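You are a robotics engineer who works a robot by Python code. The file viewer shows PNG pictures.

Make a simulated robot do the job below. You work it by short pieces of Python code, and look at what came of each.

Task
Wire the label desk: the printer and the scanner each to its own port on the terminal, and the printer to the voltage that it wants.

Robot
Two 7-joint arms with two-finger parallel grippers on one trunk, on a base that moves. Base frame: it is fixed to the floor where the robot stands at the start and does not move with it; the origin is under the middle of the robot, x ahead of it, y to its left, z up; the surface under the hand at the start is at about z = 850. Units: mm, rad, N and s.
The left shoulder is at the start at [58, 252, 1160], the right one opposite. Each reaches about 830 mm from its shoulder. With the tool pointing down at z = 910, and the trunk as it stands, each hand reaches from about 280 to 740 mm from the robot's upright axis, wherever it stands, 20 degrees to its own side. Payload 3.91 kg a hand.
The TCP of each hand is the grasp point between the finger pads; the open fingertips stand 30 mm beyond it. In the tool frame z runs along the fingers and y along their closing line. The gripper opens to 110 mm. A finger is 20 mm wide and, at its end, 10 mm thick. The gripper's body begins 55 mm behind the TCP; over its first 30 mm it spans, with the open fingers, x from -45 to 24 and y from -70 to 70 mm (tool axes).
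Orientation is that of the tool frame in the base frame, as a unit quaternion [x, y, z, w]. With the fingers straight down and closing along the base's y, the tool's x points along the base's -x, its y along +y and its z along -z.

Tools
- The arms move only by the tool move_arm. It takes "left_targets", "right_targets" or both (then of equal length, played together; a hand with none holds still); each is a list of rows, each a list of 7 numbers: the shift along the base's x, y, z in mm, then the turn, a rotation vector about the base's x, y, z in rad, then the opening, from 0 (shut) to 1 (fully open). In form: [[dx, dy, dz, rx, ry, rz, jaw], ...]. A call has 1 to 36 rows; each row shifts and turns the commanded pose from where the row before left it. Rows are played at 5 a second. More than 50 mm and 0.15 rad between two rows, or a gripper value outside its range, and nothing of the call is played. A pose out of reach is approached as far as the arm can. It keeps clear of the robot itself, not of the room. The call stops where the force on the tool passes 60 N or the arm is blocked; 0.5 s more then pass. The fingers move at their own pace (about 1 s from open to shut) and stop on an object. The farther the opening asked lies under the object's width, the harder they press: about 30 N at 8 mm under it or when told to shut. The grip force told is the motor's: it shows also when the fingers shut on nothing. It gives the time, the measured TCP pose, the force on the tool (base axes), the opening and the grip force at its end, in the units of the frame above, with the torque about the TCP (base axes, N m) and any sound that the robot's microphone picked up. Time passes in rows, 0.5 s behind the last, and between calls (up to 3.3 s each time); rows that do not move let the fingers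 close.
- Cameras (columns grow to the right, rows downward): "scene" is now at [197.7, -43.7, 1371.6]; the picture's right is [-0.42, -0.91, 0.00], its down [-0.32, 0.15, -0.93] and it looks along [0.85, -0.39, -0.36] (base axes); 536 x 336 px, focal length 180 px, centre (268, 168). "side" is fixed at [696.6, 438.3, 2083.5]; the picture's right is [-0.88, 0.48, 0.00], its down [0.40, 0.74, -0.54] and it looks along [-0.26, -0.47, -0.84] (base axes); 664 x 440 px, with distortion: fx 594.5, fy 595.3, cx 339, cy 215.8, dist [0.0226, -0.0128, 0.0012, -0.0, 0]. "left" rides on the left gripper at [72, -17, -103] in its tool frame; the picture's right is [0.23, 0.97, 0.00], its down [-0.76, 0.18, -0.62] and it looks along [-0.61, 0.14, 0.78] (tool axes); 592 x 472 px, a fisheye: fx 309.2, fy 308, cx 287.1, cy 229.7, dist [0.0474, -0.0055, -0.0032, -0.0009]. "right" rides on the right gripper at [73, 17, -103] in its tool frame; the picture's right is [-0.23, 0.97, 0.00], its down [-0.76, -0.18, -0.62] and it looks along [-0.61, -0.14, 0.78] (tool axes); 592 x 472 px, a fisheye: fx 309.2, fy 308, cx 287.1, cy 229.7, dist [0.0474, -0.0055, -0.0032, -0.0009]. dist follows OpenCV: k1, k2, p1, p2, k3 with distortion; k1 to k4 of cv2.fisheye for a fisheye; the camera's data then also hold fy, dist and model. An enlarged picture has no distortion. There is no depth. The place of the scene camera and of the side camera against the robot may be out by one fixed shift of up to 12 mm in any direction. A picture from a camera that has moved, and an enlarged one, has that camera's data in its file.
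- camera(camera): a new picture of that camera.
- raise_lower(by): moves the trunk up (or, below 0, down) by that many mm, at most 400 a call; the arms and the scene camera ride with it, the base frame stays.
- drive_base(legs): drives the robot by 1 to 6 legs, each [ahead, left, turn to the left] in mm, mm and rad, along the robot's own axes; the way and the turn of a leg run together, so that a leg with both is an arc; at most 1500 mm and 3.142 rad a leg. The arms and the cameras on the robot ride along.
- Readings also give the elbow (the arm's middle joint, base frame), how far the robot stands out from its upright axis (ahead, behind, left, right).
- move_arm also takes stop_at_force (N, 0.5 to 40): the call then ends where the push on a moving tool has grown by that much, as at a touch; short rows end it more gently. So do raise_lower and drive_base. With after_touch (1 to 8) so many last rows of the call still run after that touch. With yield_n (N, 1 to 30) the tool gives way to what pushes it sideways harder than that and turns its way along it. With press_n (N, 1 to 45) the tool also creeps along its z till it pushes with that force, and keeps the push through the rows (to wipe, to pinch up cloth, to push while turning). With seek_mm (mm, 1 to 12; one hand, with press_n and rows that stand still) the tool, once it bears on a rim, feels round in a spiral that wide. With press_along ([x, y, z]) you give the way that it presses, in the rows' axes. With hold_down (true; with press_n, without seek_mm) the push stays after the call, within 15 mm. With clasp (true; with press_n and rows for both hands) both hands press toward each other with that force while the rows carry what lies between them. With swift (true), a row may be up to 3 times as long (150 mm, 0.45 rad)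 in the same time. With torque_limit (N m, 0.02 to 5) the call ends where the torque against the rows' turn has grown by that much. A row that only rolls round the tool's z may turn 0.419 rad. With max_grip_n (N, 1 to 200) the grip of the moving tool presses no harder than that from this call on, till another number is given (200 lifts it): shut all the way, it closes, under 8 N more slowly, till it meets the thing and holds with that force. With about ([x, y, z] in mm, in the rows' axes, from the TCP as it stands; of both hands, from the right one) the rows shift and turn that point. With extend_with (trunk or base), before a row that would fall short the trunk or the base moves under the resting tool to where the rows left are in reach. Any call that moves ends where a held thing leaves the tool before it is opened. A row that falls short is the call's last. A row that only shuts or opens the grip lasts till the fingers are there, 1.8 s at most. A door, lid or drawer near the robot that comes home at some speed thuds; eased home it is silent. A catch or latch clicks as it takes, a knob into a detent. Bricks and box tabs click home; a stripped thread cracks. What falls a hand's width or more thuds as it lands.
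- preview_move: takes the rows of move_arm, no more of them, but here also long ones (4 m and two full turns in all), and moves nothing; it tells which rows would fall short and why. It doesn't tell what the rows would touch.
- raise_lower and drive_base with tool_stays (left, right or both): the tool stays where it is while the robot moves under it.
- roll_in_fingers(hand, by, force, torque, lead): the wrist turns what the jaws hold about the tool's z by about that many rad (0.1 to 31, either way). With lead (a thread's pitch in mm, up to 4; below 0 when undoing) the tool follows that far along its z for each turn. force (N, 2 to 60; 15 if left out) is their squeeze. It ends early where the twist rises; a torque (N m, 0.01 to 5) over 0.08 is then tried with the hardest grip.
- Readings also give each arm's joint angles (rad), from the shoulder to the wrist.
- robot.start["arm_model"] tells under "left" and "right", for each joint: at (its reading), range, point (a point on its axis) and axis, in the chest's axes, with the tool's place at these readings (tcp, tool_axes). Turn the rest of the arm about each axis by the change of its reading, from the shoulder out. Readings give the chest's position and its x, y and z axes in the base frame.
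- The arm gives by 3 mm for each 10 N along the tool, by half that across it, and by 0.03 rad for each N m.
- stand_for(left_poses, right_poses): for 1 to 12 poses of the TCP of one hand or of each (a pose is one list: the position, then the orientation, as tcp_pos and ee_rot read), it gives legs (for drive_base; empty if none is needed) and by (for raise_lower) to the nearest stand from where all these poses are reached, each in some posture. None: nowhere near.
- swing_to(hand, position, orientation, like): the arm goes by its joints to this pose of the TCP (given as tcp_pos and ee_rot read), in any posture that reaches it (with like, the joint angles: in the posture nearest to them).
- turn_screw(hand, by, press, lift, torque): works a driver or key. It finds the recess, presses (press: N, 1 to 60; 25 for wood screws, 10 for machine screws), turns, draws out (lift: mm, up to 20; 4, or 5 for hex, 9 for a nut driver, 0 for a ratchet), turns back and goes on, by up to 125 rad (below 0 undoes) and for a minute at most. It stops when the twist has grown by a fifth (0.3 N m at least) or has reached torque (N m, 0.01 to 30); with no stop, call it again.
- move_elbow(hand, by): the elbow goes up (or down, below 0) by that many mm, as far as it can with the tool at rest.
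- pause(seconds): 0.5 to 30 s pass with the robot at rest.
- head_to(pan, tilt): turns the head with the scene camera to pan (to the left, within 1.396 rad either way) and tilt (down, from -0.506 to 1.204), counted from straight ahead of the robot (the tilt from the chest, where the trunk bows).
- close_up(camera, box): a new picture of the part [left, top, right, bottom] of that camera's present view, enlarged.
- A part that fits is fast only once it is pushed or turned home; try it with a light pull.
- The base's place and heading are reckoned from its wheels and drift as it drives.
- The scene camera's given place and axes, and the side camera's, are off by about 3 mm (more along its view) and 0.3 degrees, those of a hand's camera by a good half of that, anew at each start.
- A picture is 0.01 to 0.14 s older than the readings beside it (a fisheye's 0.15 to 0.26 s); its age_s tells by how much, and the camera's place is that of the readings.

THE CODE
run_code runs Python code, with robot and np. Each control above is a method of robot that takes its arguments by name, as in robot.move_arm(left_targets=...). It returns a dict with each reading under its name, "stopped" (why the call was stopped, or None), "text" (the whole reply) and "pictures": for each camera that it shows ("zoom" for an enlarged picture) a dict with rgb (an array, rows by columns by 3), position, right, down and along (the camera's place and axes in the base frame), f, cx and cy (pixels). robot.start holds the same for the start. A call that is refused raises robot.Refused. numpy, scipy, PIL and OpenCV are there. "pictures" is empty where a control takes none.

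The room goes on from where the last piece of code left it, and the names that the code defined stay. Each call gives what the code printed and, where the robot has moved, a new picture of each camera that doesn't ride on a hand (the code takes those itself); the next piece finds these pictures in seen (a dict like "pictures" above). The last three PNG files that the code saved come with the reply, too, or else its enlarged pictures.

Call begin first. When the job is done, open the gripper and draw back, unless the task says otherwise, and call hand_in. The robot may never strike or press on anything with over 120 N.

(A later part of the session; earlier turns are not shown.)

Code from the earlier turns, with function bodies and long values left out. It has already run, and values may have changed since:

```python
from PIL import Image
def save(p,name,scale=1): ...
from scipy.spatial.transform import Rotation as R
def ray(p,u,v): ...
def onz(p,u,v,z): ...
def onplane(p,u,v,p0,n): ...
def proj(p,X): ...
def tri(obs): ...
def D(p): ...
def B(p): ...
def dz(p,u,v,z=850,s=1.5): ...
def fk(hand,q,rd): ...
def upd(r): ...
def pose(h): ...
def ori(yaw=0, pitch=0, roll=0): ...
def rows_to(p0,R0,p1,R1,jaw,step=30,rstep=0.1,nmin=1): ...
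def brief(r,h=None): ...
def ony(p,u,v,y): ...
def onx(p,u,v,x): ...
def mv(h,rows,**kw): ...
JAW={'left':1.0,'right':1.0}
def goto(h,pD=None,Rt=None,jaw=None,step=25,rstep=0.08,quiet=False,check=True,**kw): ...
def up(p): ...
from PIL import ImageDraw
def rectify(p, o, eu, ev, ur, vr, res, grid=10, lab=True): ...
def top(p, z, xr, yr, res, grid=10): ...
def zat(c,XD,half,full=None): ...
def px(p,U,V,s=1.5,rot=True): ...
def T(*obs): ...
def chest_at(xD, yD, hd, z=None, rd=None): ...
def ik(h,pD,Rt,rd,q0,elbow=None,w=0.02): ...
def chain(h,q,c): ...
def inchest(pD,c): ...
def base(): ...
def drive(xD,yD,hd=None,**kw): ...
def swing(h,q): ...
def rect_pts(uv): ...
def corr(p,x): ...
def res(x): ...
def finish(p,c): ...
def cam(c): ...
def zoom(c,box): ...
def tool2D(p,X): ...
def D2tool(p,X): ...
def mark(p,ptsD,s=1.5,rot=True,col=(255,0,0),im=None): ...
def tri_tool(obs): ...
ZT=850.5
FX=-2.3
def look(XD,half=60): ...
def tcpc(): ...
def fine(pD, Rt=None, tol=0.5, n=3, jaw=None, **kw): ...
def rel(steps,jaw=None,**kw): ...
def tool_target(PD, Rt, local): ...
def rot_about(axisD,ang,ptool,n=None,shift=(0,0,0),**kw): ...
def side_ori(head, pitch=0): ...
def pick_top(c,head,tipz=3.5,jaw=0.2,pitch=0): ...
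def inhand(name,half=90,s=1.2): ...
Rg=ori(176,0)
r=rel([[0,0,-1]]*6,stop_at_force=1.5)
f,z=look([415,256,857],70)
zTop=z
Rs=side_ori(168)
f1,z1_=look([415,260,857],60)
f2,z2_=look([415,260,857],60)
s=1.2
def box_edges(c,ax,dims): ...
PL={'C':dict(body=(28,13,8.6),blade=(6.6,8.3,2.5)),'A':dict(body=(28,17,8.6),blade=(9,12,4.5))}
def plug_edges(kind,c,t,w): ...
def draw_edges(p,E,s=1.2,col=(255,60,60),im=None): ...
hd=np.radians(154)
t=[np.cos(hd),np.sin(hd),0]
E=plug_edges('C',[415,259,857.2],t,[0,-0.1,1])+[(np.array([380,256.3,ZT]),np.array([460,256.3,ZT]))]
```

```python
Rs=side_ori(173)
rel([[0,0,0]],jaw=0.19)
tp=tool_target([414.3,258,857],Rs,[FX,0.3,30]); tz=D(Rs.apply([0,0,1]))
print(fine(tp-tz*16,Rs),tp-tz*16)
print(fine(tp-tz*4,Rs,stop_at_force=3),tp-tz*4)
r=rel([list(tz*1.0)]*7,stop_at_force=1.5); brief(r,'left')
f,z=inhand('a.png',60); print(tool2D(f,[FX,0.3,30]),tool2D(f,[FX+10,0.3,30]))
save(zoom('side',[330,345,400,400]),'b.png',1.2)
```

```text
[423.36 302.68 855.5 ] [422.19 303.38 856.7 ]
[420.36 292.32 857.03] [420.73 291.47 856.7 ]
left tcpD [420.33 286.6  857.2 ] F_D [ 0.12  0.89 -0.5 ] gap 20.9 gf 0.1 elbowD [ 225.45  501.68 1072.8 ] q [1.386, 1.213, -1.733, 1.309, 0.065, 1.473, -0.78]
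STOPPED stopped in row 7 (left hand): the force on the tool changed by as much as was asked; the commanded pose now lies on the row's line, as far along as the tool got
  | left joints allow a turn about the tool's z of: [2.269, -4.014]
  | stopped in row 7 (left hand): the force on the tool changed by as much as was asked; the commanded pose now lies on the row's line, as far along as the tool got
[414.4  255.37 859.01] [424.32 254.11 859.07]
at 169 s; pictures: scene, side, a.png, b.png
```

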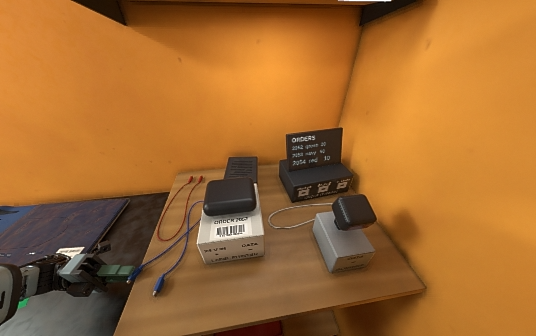

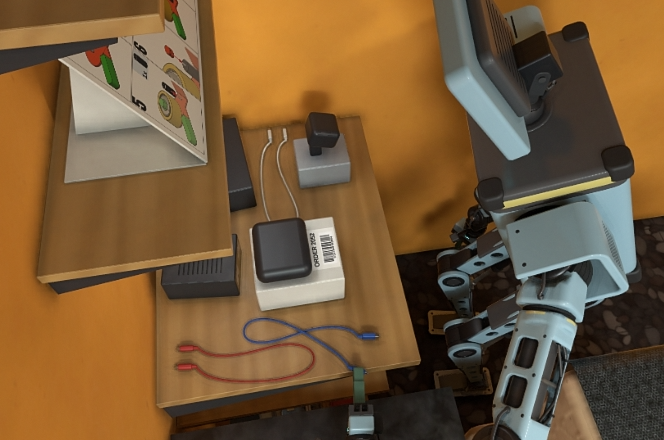

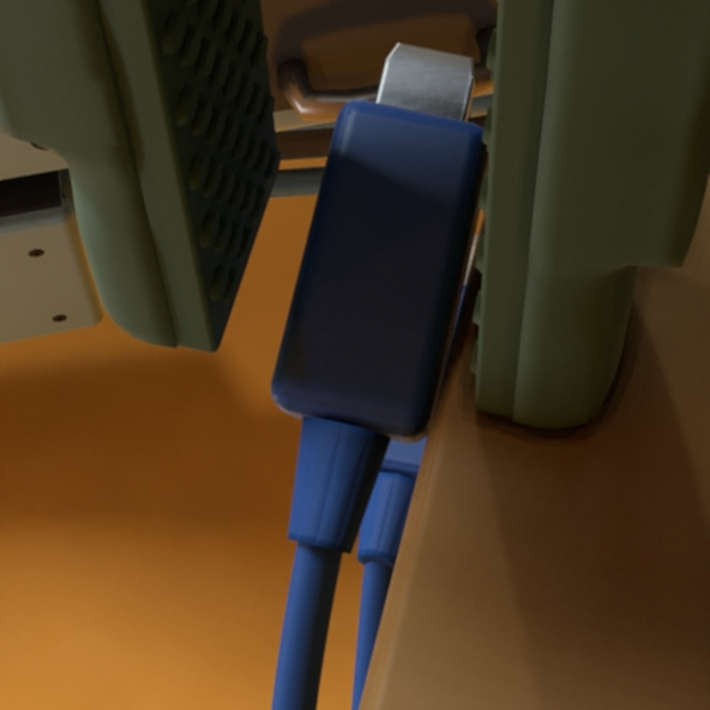

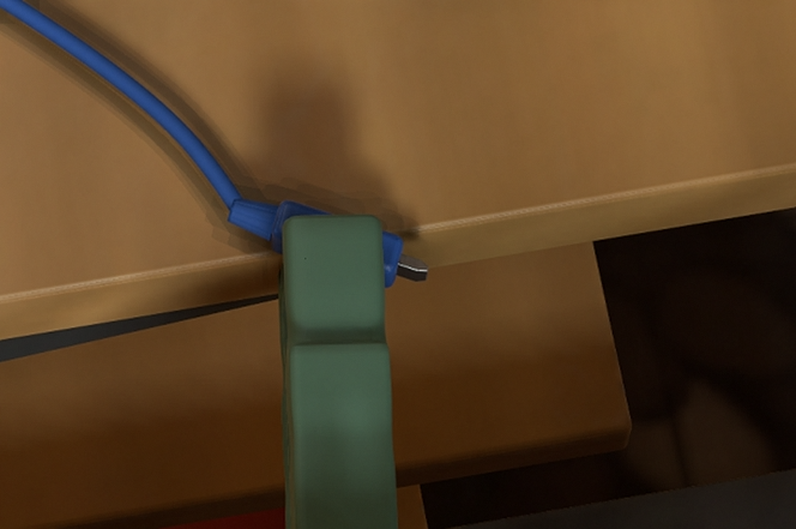

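```python
rel([list(-tz*0.4+[0,0,-1.5]),[0,0,0]])
r=rel([[0,0,0]],jaw=0.0); brief(r,'left')
f,z=inhand('a.png',60)
r=rel([[0,1,3],[0,2,8],[0,0,10],[0,0,10]]); brief(r,'left')
f,z=inhand('b.png',60)
save(zoom('side',[325,345,395,400]),'c.png',1.2)
```

```text
left tcpD [422.13 286.59 856.9 ] F_D [-0.51  0.88  2.8 ] gap 12.6 gf 29.9 elbowD [ 224.28  501.7  1068.4 ] q [1.384, 1.206, -1.731, 1.297, 0.066, 1.48, -0.78]
  | left joints allow a turn about the tool's z of: [2.269, -4.014]
left tcpD [419.99 289.13 886.1 ] F_D [-0.48  0.47 -1.7 ] gap 12.6 gf 30.4 elbowD [ 210.42  514.39 1085.7 ] q [1.422, 1.279, -1.707, 1.391, 0.045, 1.454, -0.721]
  | left joints allow a turn about the tool's z of: [2.443, -3.84]
at 171 s; pictures: scene, side, a.png, b.png, c.png
```

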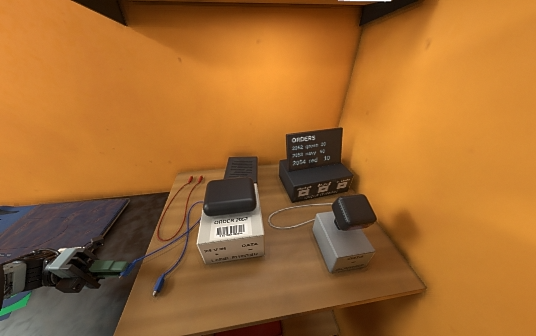

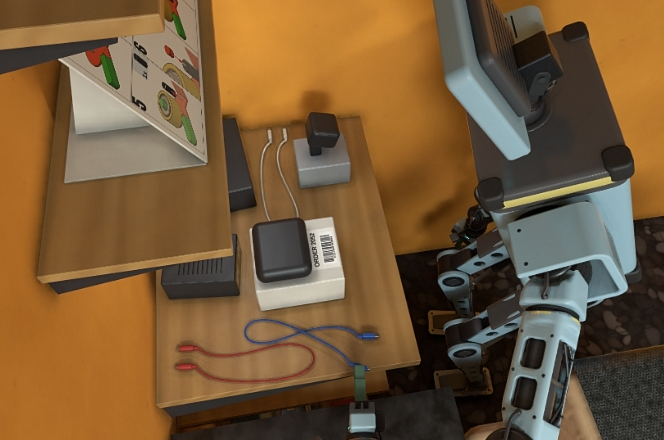

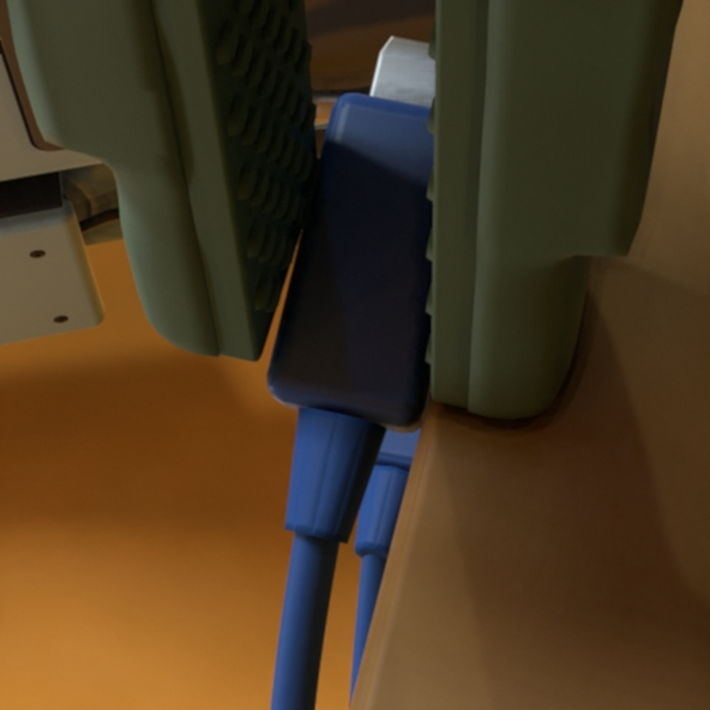

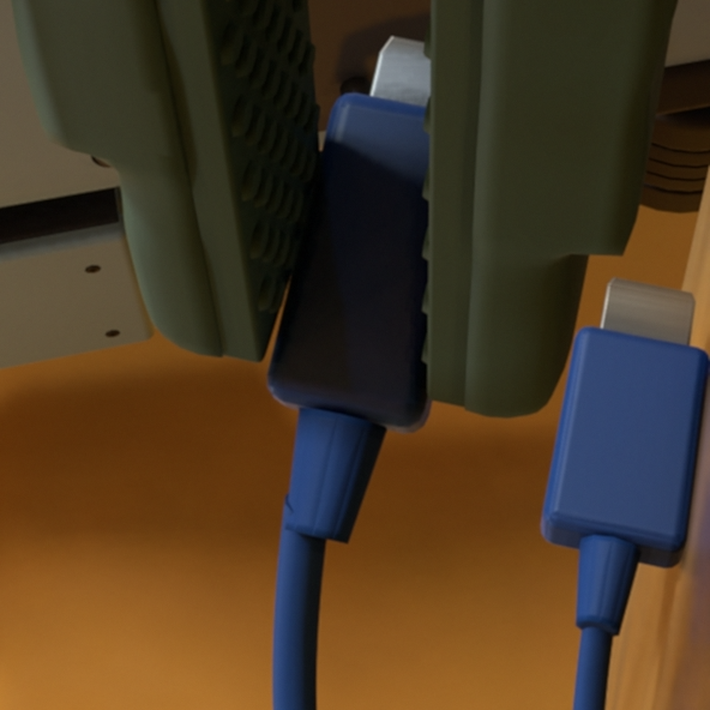

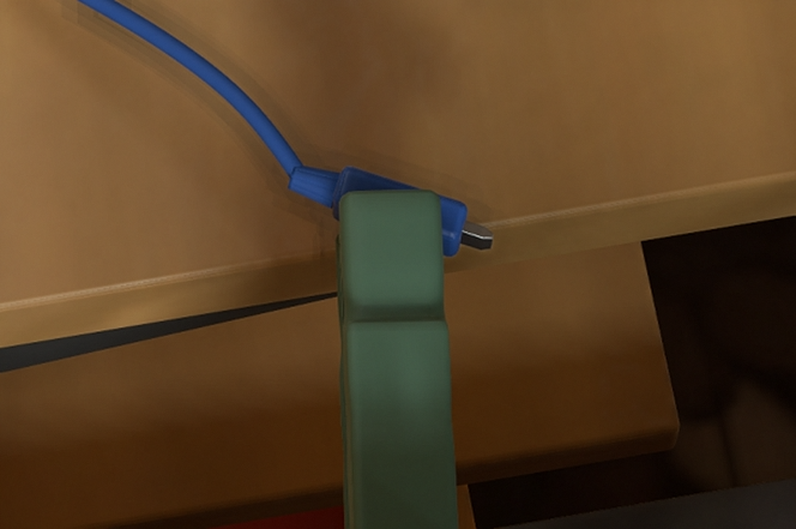

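```python
def go_tip(PD,Rt,local=(FX,0.3,30),step=12,rstep=0.06,**kw):
    # straight line for a tool point while turning about it
    p,Rc=pose('left'); ab=Rc.apply(local); P0=p+ab; rv=(Rt*Rc.inv()).as_rotvec(); dp=B(PD)-P0
    n=int(max(1,np.ceil(np.linalg.norm(dp)/step),np.ceil(np.linalg.norm(rv)/rstep)))
    rows=[];pp=p
    for i in range(1,n+1):
        Ri=R.from_rotvec(rv*i/n)*Rc; pi=P0+dp*i/n-Ri.apply(local)
        rows.append([*map(float,pi-pp),*map(float,rv/n),float(JAW['left'])]); pp=pi
    if n<=36:
        pv=robot.preview_move(left_targets=rows)
        if 'left hand would fall short' in pv: print(pv['text']); raise RuntimeError('short')
    r=mv('left',rows,**kw)
    if r['stopped']: brief(r,'left'); raise RuntimeError('stopped')
    return r
r=go_tip([410,215,945],ori(173)); brief(r,'left')
save(zoom('side',[230,290,430,400]),'a.png',1.2)
r=go_tip([400,170,965],ori(90)); 
save(zoom('side',[230,290,430,400]),'b.png',1.2)
r=go_tip([390,120,975],ori(10)); brief(r,'left')
f=cam('left'); save(up(f),'c.png',1.5)
```

```text
left tcpD [413.81 216.09 975.2 ] F_D [ 0.31  0.64 -0.6 ] gap 12.6 gf 30.1 elbowD [ 266.95  489.46 1168.4 ] q [2.056, 1.164, -1.613, 2.204, -1.55, 1.559, 1.058]
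  | left joints allow a turn about the tool's z of: [4.014, -1.92]
left tcpD [ 388.52  118.64 1005.8 ] F_D [ 0.64 -0.63 -0.4 ] gap 12.6 gf 30.3 elbowD [ 331.7   425.38 1176.5 ] q [2.077, 0.88, -1.532, 2.229, -1.47, 1.611, -1.475]
  | left joints allow a turn about the tool's z of: [1.396, -4.538]
at 187 s; pictures: scene, side, a.png, b.png, c.png
```

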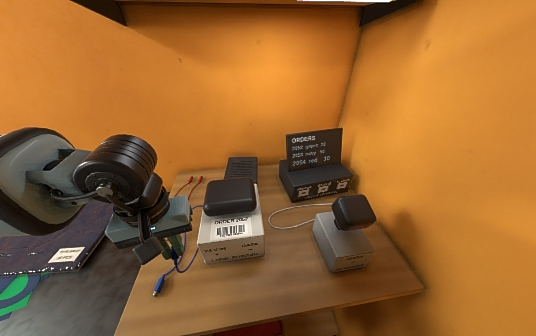

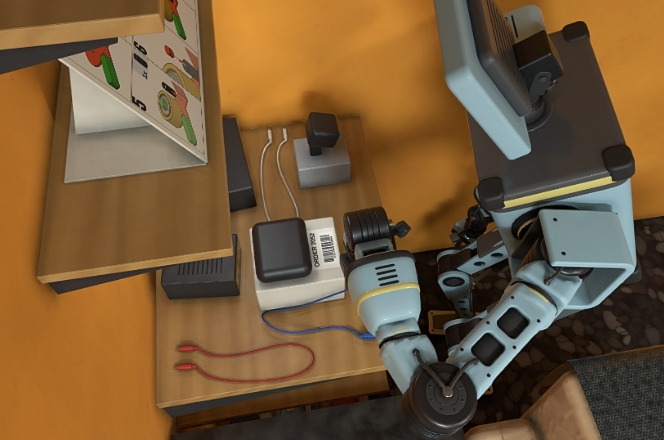

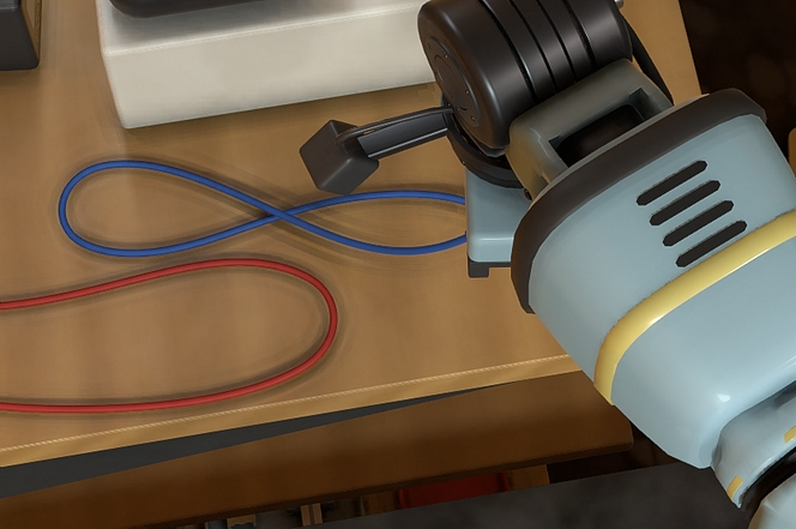

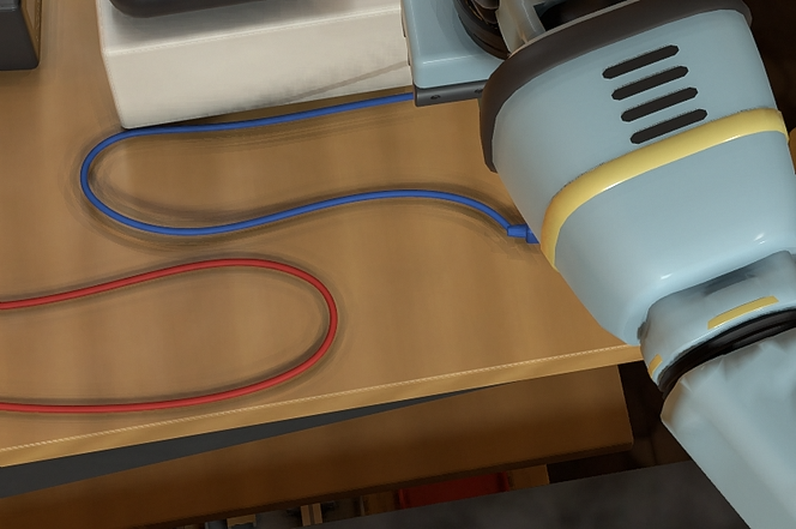

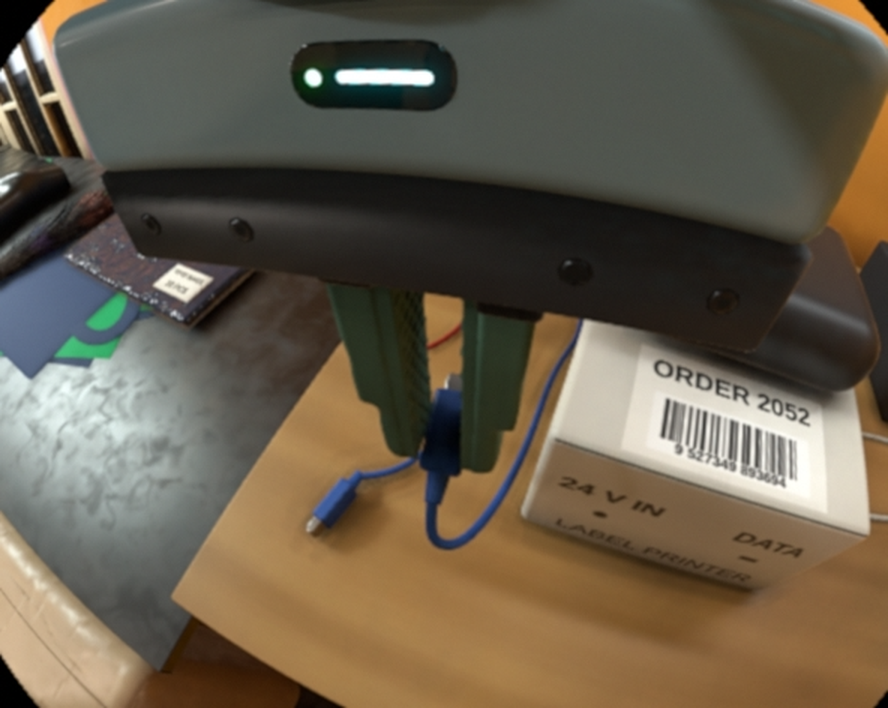

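```python
zv1=zat('left',[415,10,900],75,f)
go_tip([350,90,940],ori(0))
go_tip([345,20,930],ori(0))
f,zv2=look([415,10,900],110)
go_tip([345,-30,915],ori(0,10))
f,zv3=look([415,10,900],120)
save(up(zv1),'a.png');save(up(zv2),'b.png');save(up(zv3),'c.png')
```

```text
at 193 s; pictures: scene, side, a.png, b.png, c.png
```

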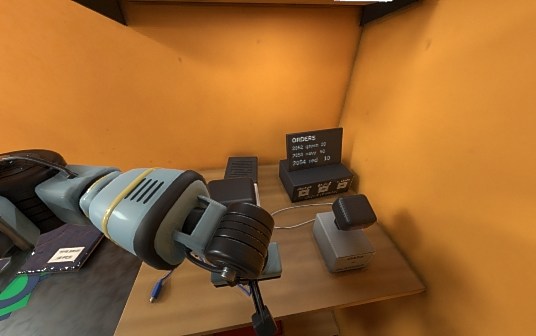

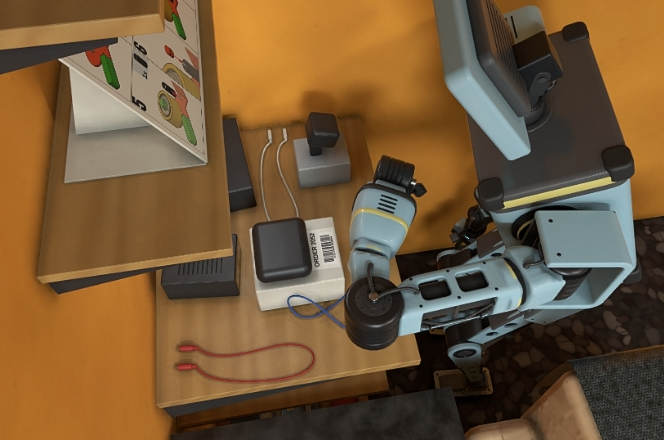

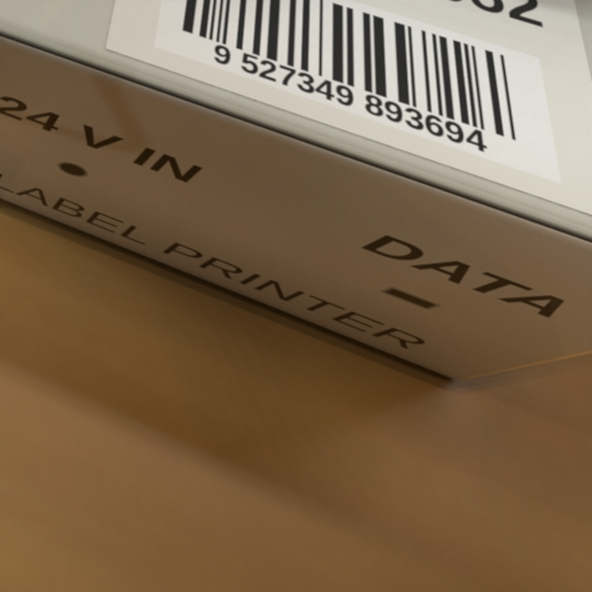

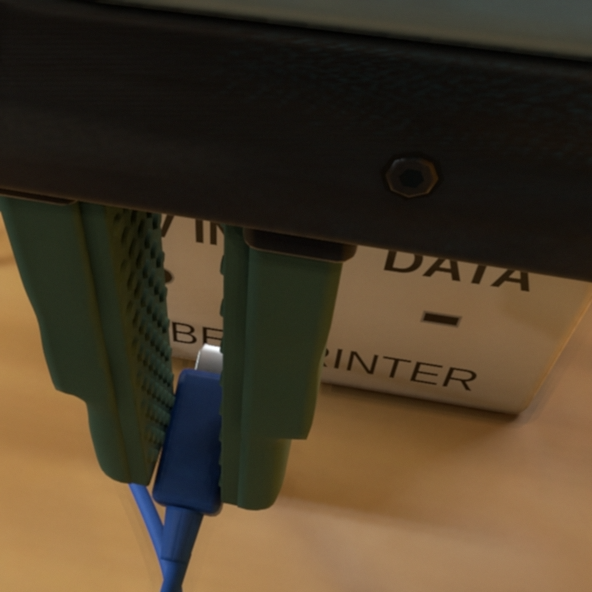

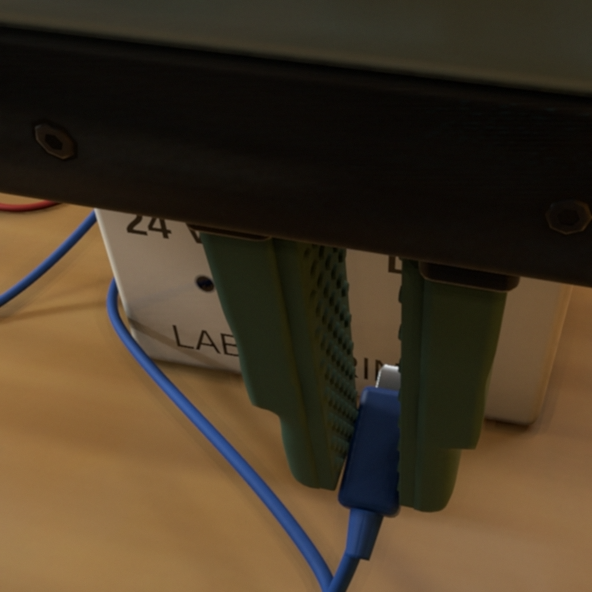

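```python
PD,e=T(px(zv1,410,298,1),px(zv2,441,318,1)); print('data',PD,e)
P24,e=T(px(zv1,73,169,1),px(zv3,206,283,1)); print('24',P24,e)
print('top edge',D(onz(*px(zv1,0,37,1),951.5)),D(onz(*px(zv1,590,241,1),951.5)))
go_tip([385,-30,968],ori(0,0))
go_tip([428,-30,966],ori(0,0))
f,z=inhand('a.png',70); print(tool2D(f,[FX,0.3,30]))
r=rel([[0,0,-1.5]]*10,stop_at_force=1.5); brief(r,'left')
f,z=inhand('b.png',70); print(tool2D(f,[FX,0.3,30]))
```

```text
data [419.99 -36.06 896.26] [1.28, 1.28]
24 [417.64  49.88 899.26] [0.45, 0.45]
top edge [417.32  80.74 951.5 ] [418.55 -36.6  951.5 ]
[427.1  -31.79 964.2 ]
left tcpD [426.26 -31.74 989.3 ] F_D [-0.47 -0.16  0.4 ] gap 12.6 gf 29.8 elbowD [ 395.56  274.95 1171.5 ] q [2.032, 0.393, -1.55, 1.836, -1.536, 1.597, -1.559]
STOPPED stopped in row 7 (left hand): the force on the tool changed by as much as was asked; the commanded pose now lies on the row's line, as far along as the tool got
  | left joints allow a turn about the tool's z of: [1.396, -4.538]
  | stopped in row 7 (left hand): the force on the tool changed by as much as was asked; the commanded pose now lies on the row's line, as far along as the tool got
[427.8  -32.55 960.38]
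at 198 s; pictures: scene, side, a.png, b.png
```

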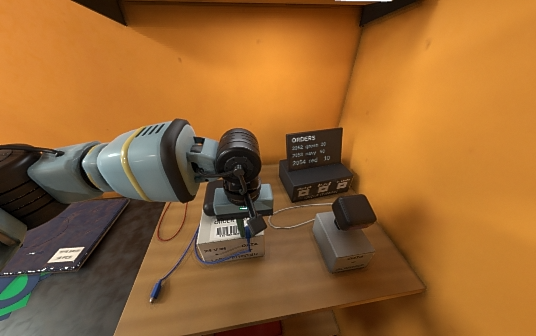

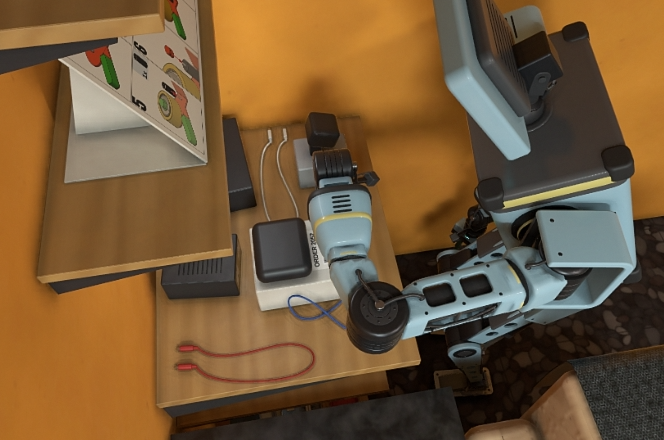

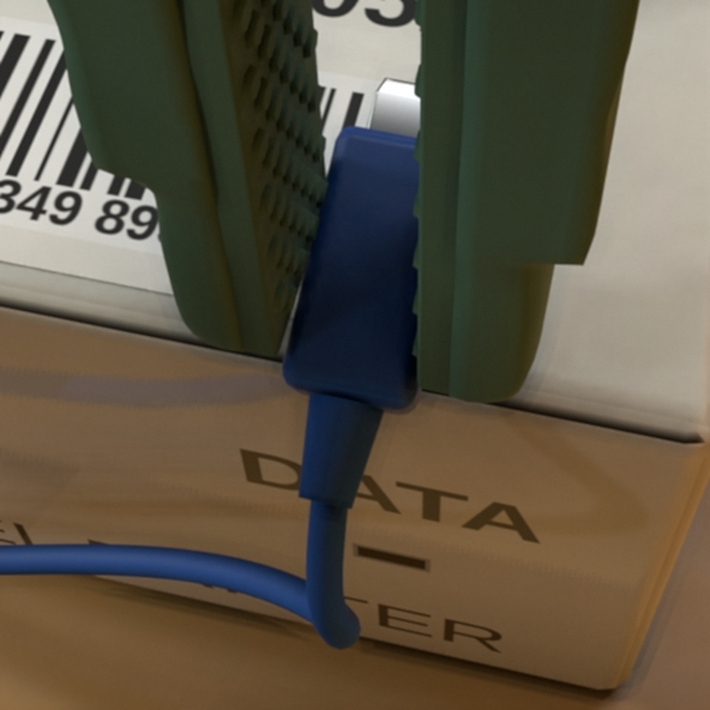

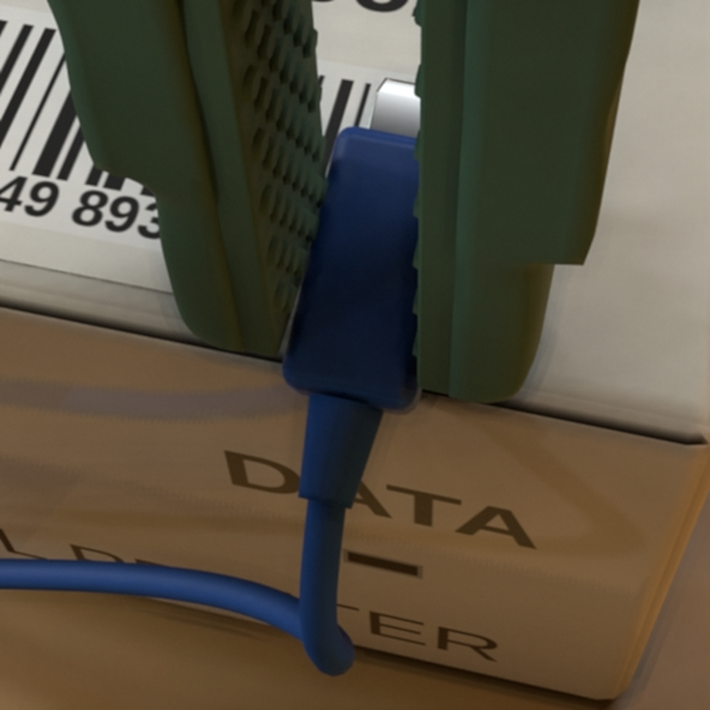

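```python
rel([[0,0,1.5],[2.5,0,0]])
r=rel([[0,0,0]]*4,max_grip_n=4); brief(r,'left')
for k in range(4):
    r=rel([[0,0,-1]]*4+[[0,0,0]]*2); f=cam('left'); tip=tool2D(f,[FX,0.3,30]); F=D(r['left_wrist_force'])
    print(tip,F,r['left_finger_gap'],r['left_gripper_force'])
    if F[2]>12 or tip[2]<952.6: break
f,z=inhand('a.png',70)
```

```text
left tcpD [428.88 -31.05 989.6 ] F_D [0.22 0.29 1.  ] gap 13.5 gf 5.6 elbowD [ 398.94  279.28 1169.6 ] q [2.032, 0.394, -1.548, 1.827, -1.532, 1.599, -1.569]
  | left joints allow a turn about the tool's z of: [1.396, -4.538]
[430.85 -31.1  958.69] [0.88 0.2  5.2 ] 13.9 5.7
[430.72 -30.5  953.59] [1.01 0.45 1.7 ] 14.0 3.1
[431.03 -31.06 951.1 ] [0.25 0.51 7.1 ] 14.0 2.9
at 203 s; pictures: scene, side, a.png
```

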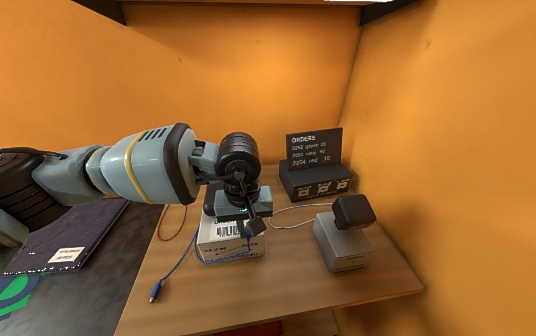

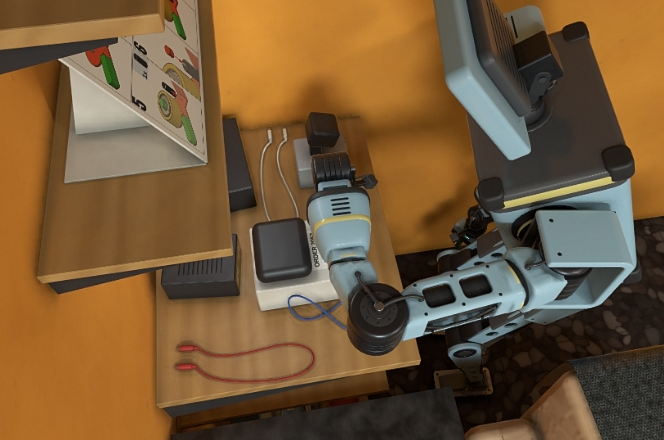

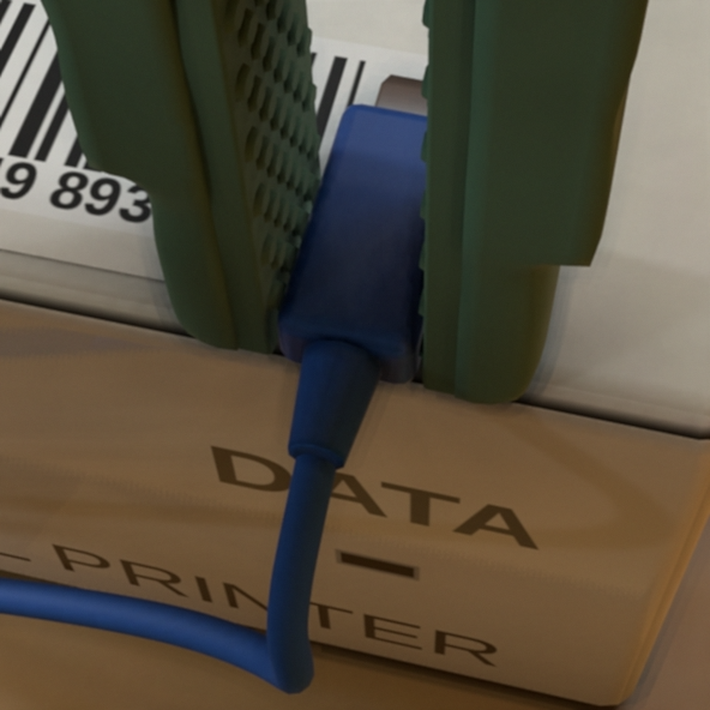

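```python
rel([[0,0,1.2]]); r=rel([[0,0,0]]*3,max_grip_n=200); brief(r,'left')
rel([[0,0,4],[0,0,4]])
go_tip([385,-32,960],ori(0.6,0))
f,z=inhand('a.png',50,1.5)
PL['C']=dict(body=(28,14,8.6),blade=(6.6,8.3,2.5))
def edges_tool(p,kind,c,pitch=0):
    a=np.radians(pitch); t=np.array([-np.cos(a),0,np.sin(a)])
    return [(tool2D(p,a_),tool2D(p,b_)) for a_,b_ in plug_edges(kind,c,t,[0,1,0])]
draw_edges(z,edges_tool(z,'C',[FX-0.5,0.3,25.7]),1.5).save('b.png')
zH=z
```

```text
left tcpD [427.66 -32.42 979.3 ] F_D [ 0.03 -0.09  5.  ] gap 12.9 gf 29.8 elbowD [ 400.62  275.63 1164.  ] q [2.016, 0.394, -1.557, 1.827, -1.552, 1.587, -1.569]
  | left joints allow a turn about the tool's z of: [1.396, -4.538]
at 206 s; pictures: scene, side, a.png, b.png
```

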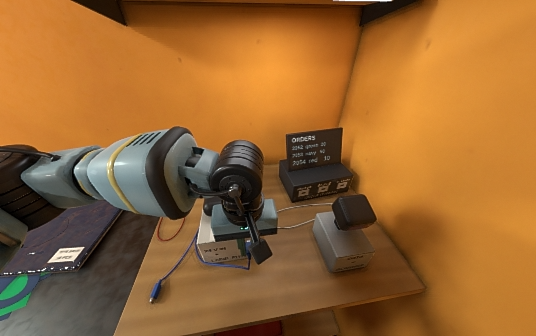

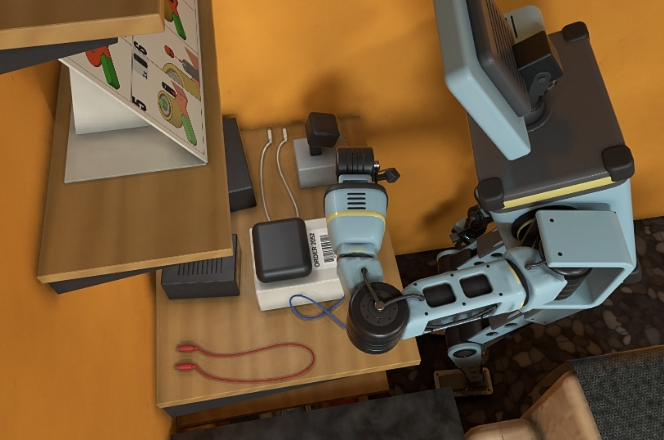

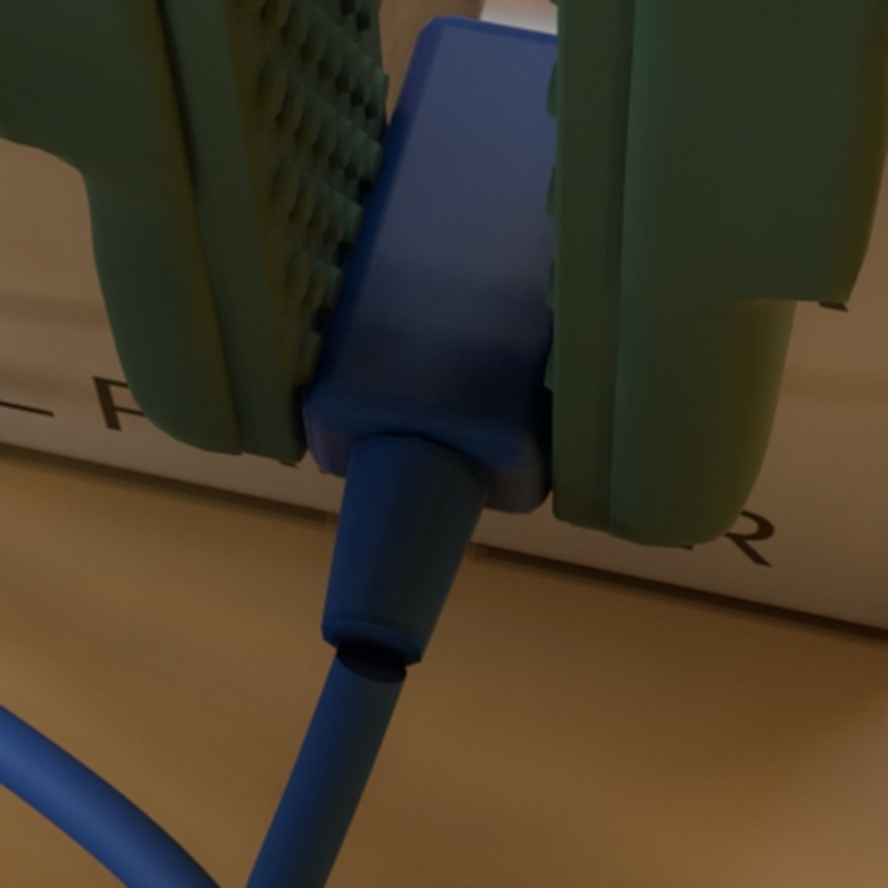

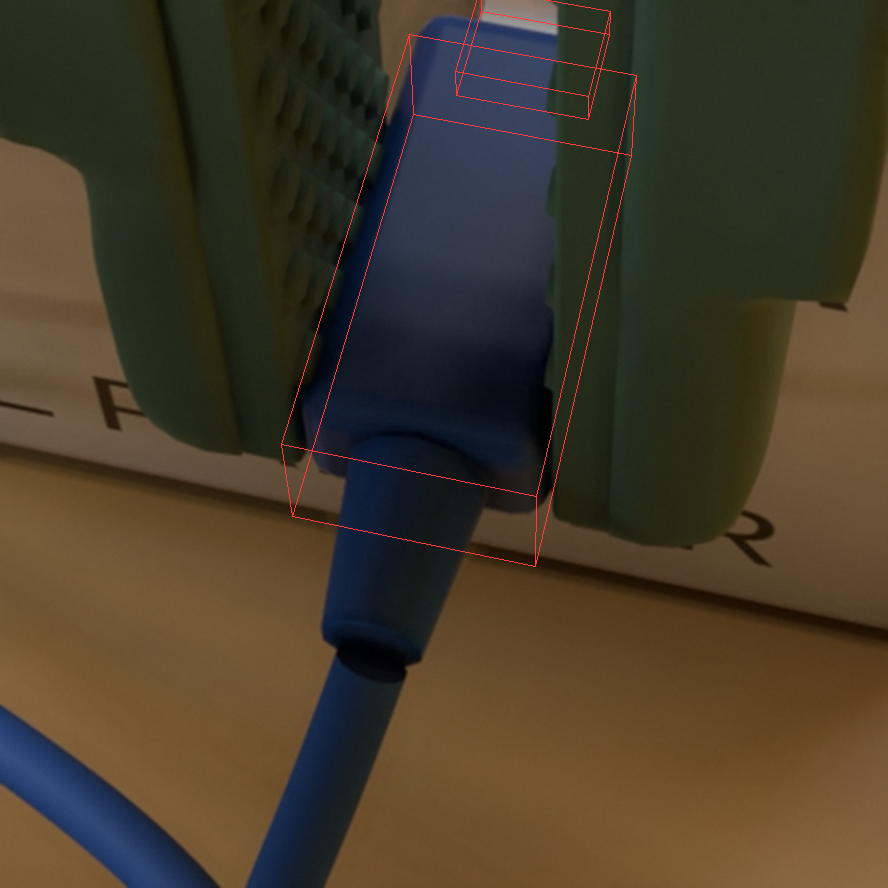

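```python
TIP=np.array([-26.0,0.3,25.6])
Ri=ori(0.6,0)
go_tip([400,-36,925],Ri,local=TIP)
go_tip([404,-36,898],Ri,local=TIP,step=8)
fine(tool_target([406,-36,898],Ri,TIP),Ri)
def tiplook(name,half=45,kind='C',c=None,off=(0,0,0),s=1.5):
    f=cam('left'); z=zat('left',tool2D(f,TIP+np.array(off)),half,f)
    print('tip',tool2D(z,TIP))
    im=Image.fromarray(up(z)); im=im.resize((int(im.width*s),int(im.height*s)),Image.LANCZOS)
    if c is not None: im=draw_edges(z,edges_tool(z,kind,c),s,im=im)
    im.save(name); return z
zi1=tiplook('a.png',45,c=[-5.4,0.3,25.6])
save(up(zi1),'b.png',1.5)
```

```text
tip [406.69 -36.19 897.66]
at 211 s; pictures: scene, side, a.png, b.png
```

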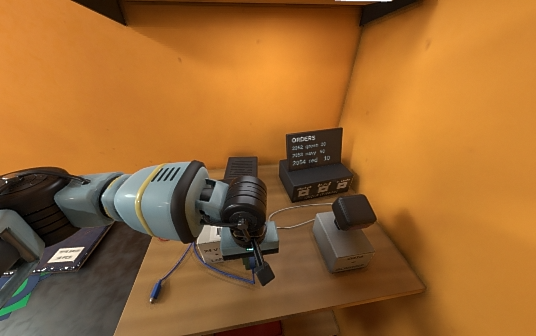

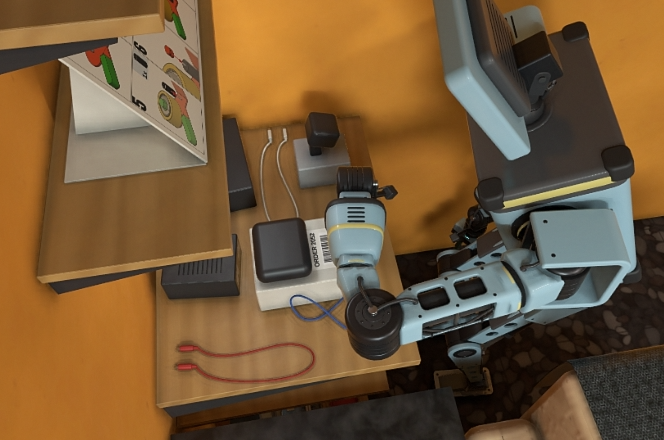

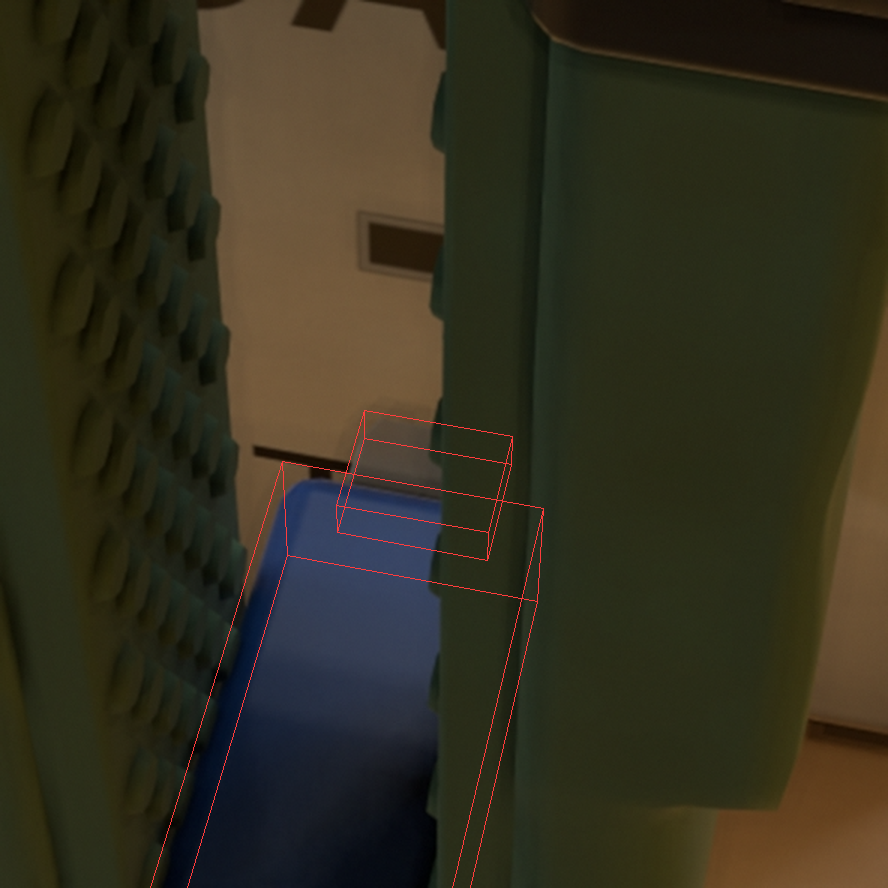

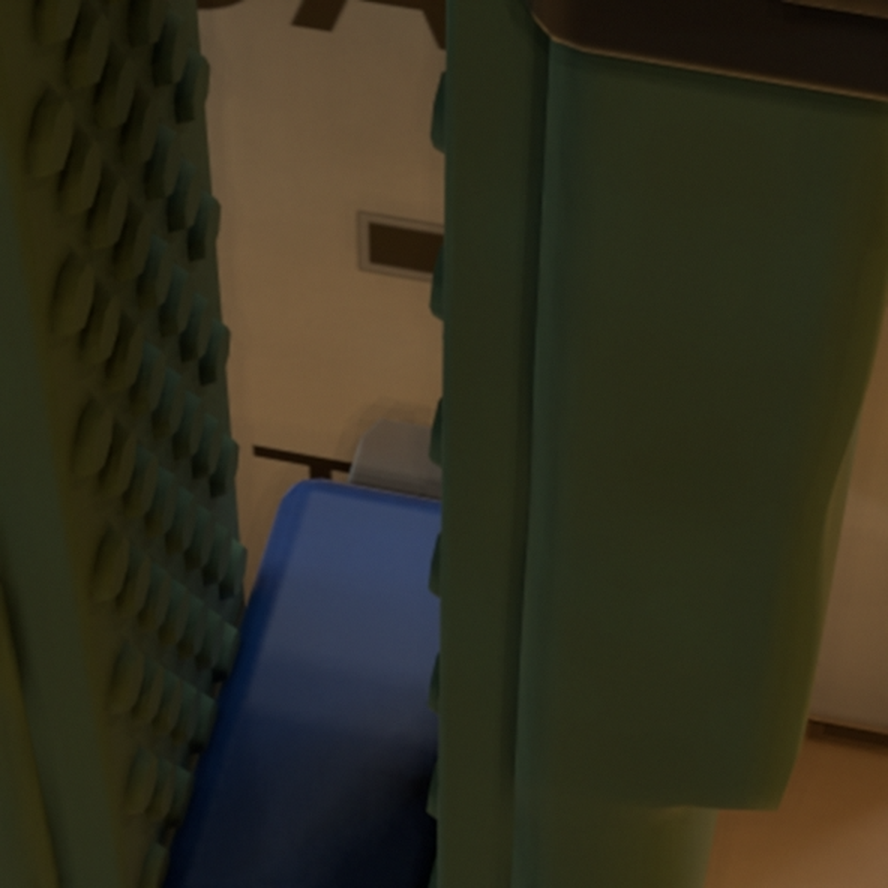

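```python
def front(p,x,yr,zr,res,grid=2,head=0,y0=0):
    a=np.radians(head); ey=np.array([-np.sin(a),np.cos(a),0])/np.cos(a)
    return rectify(p,np.array([x,y0,0])-ey*y0,ey,[0,0,1],(max(yr),min(yr)),(max(zr),min(zr)),res,grid)
ims=[front(p_,418.5,(-50,-22),(888,910),16) for p_ in (zi1,zv2,zv1)]
save(np.hstack(ims),'a.png')
```

```text
at 211 s; pictures: a.png
```

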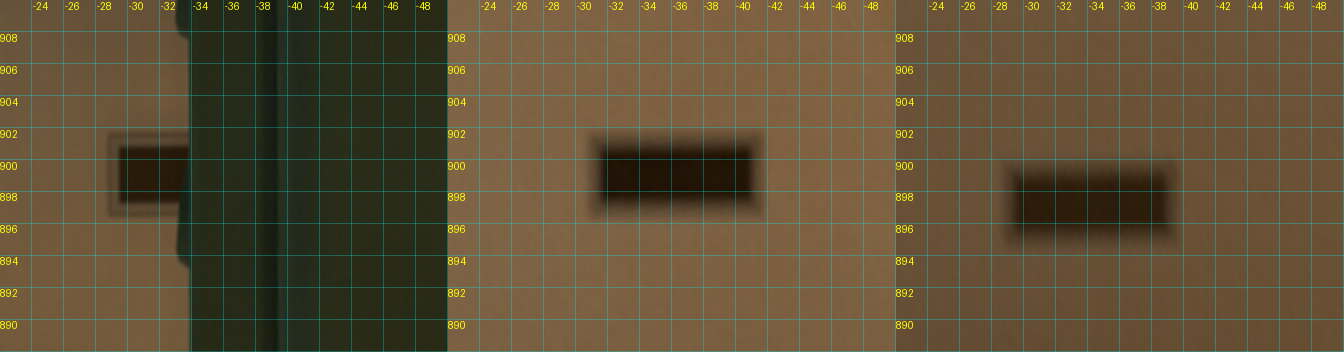

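```python
rel([[3,1.8,1.3],[3,0,0],[2.5,0,0],[0,0,0],[0,0,0]])
zi2=tiplook('a.png',35,c=[-5.4,0.3,25.6]); save(up(zi2),'b.png',1.5)
save(front(zi2,418.5,(-44,-24),(890,908),30,1),'c.png')
```

```text
tip [415.27 -32.76 898.08]
at 212 s; pictures: scene, side, a.png, b.png, c.png
```

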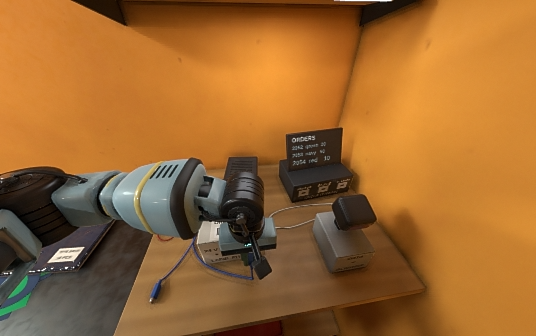

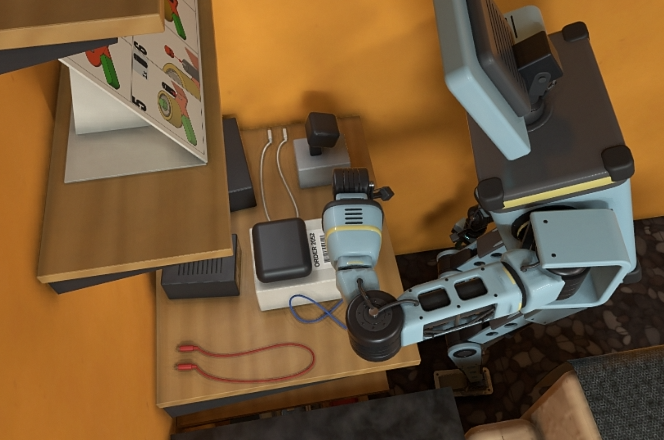

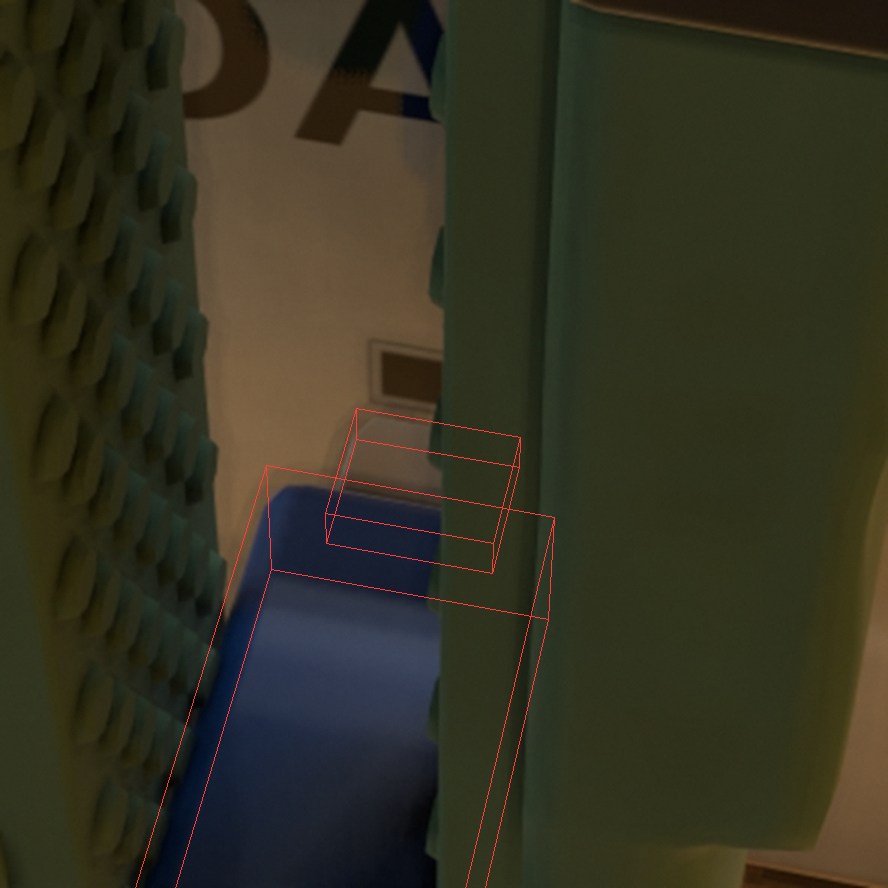

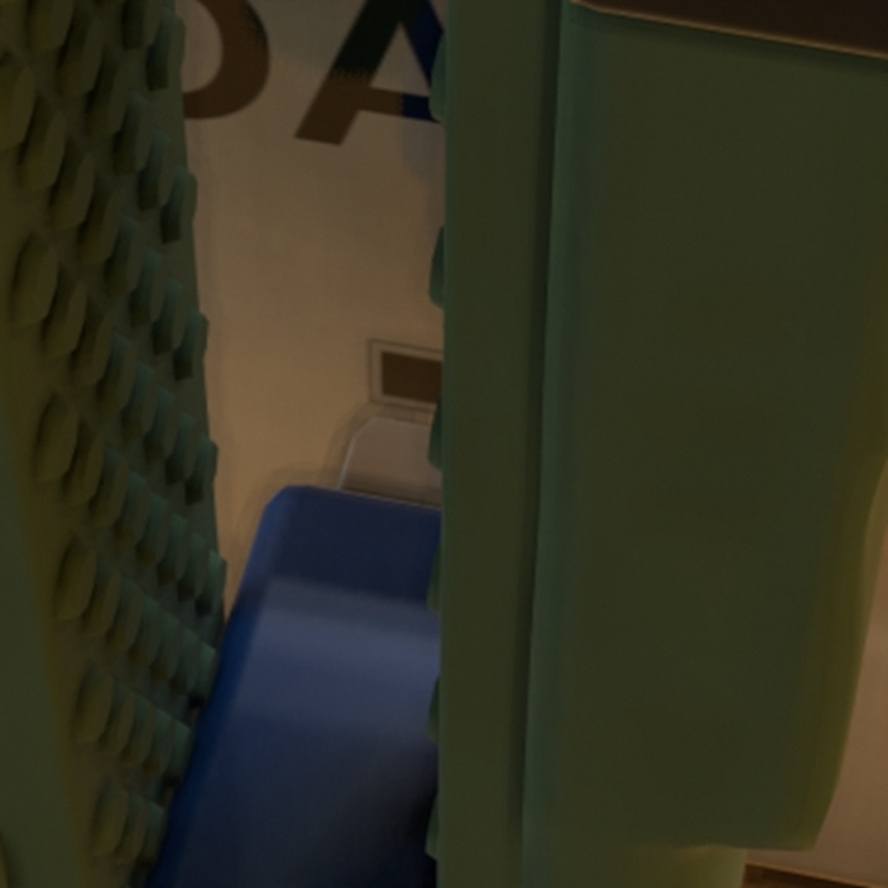

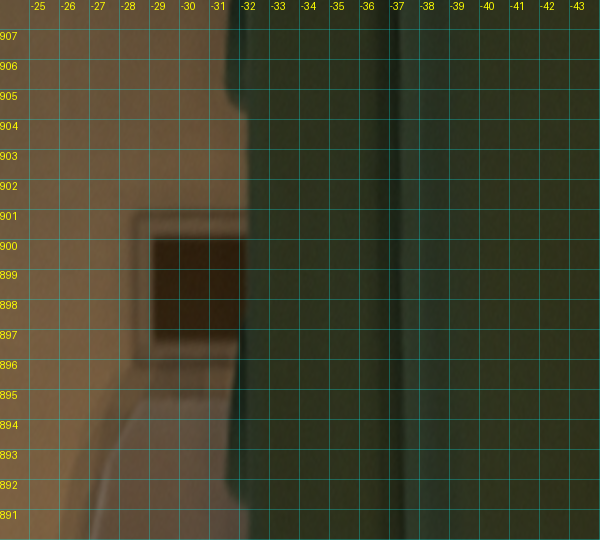

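```python
r=rel([[0,-0.9,0.3],[0,0,0]]+[[0.7,0,0]]*10+[[0,0,0]],stop_at_force=3); brief(r,'left')
zi3=tiplook('a.png',35)
```

```text
left tcpD [397.   -34.88 925.1 ] F_D [-1.81  0.65 -0.5 ] gap 12.9 gf 30.0 elbowD [ 399.58  275.27 1130.7 ] q [1.922, 0.386, -1.621, 1.918, -1.667, 1.522, -1.457]
  | left joints allow a turn about the tool's z of: [1.396, -4.538]
tip [421.46 -34.46 899.23]
at 214 s; pictures: scene, side, a.png
```

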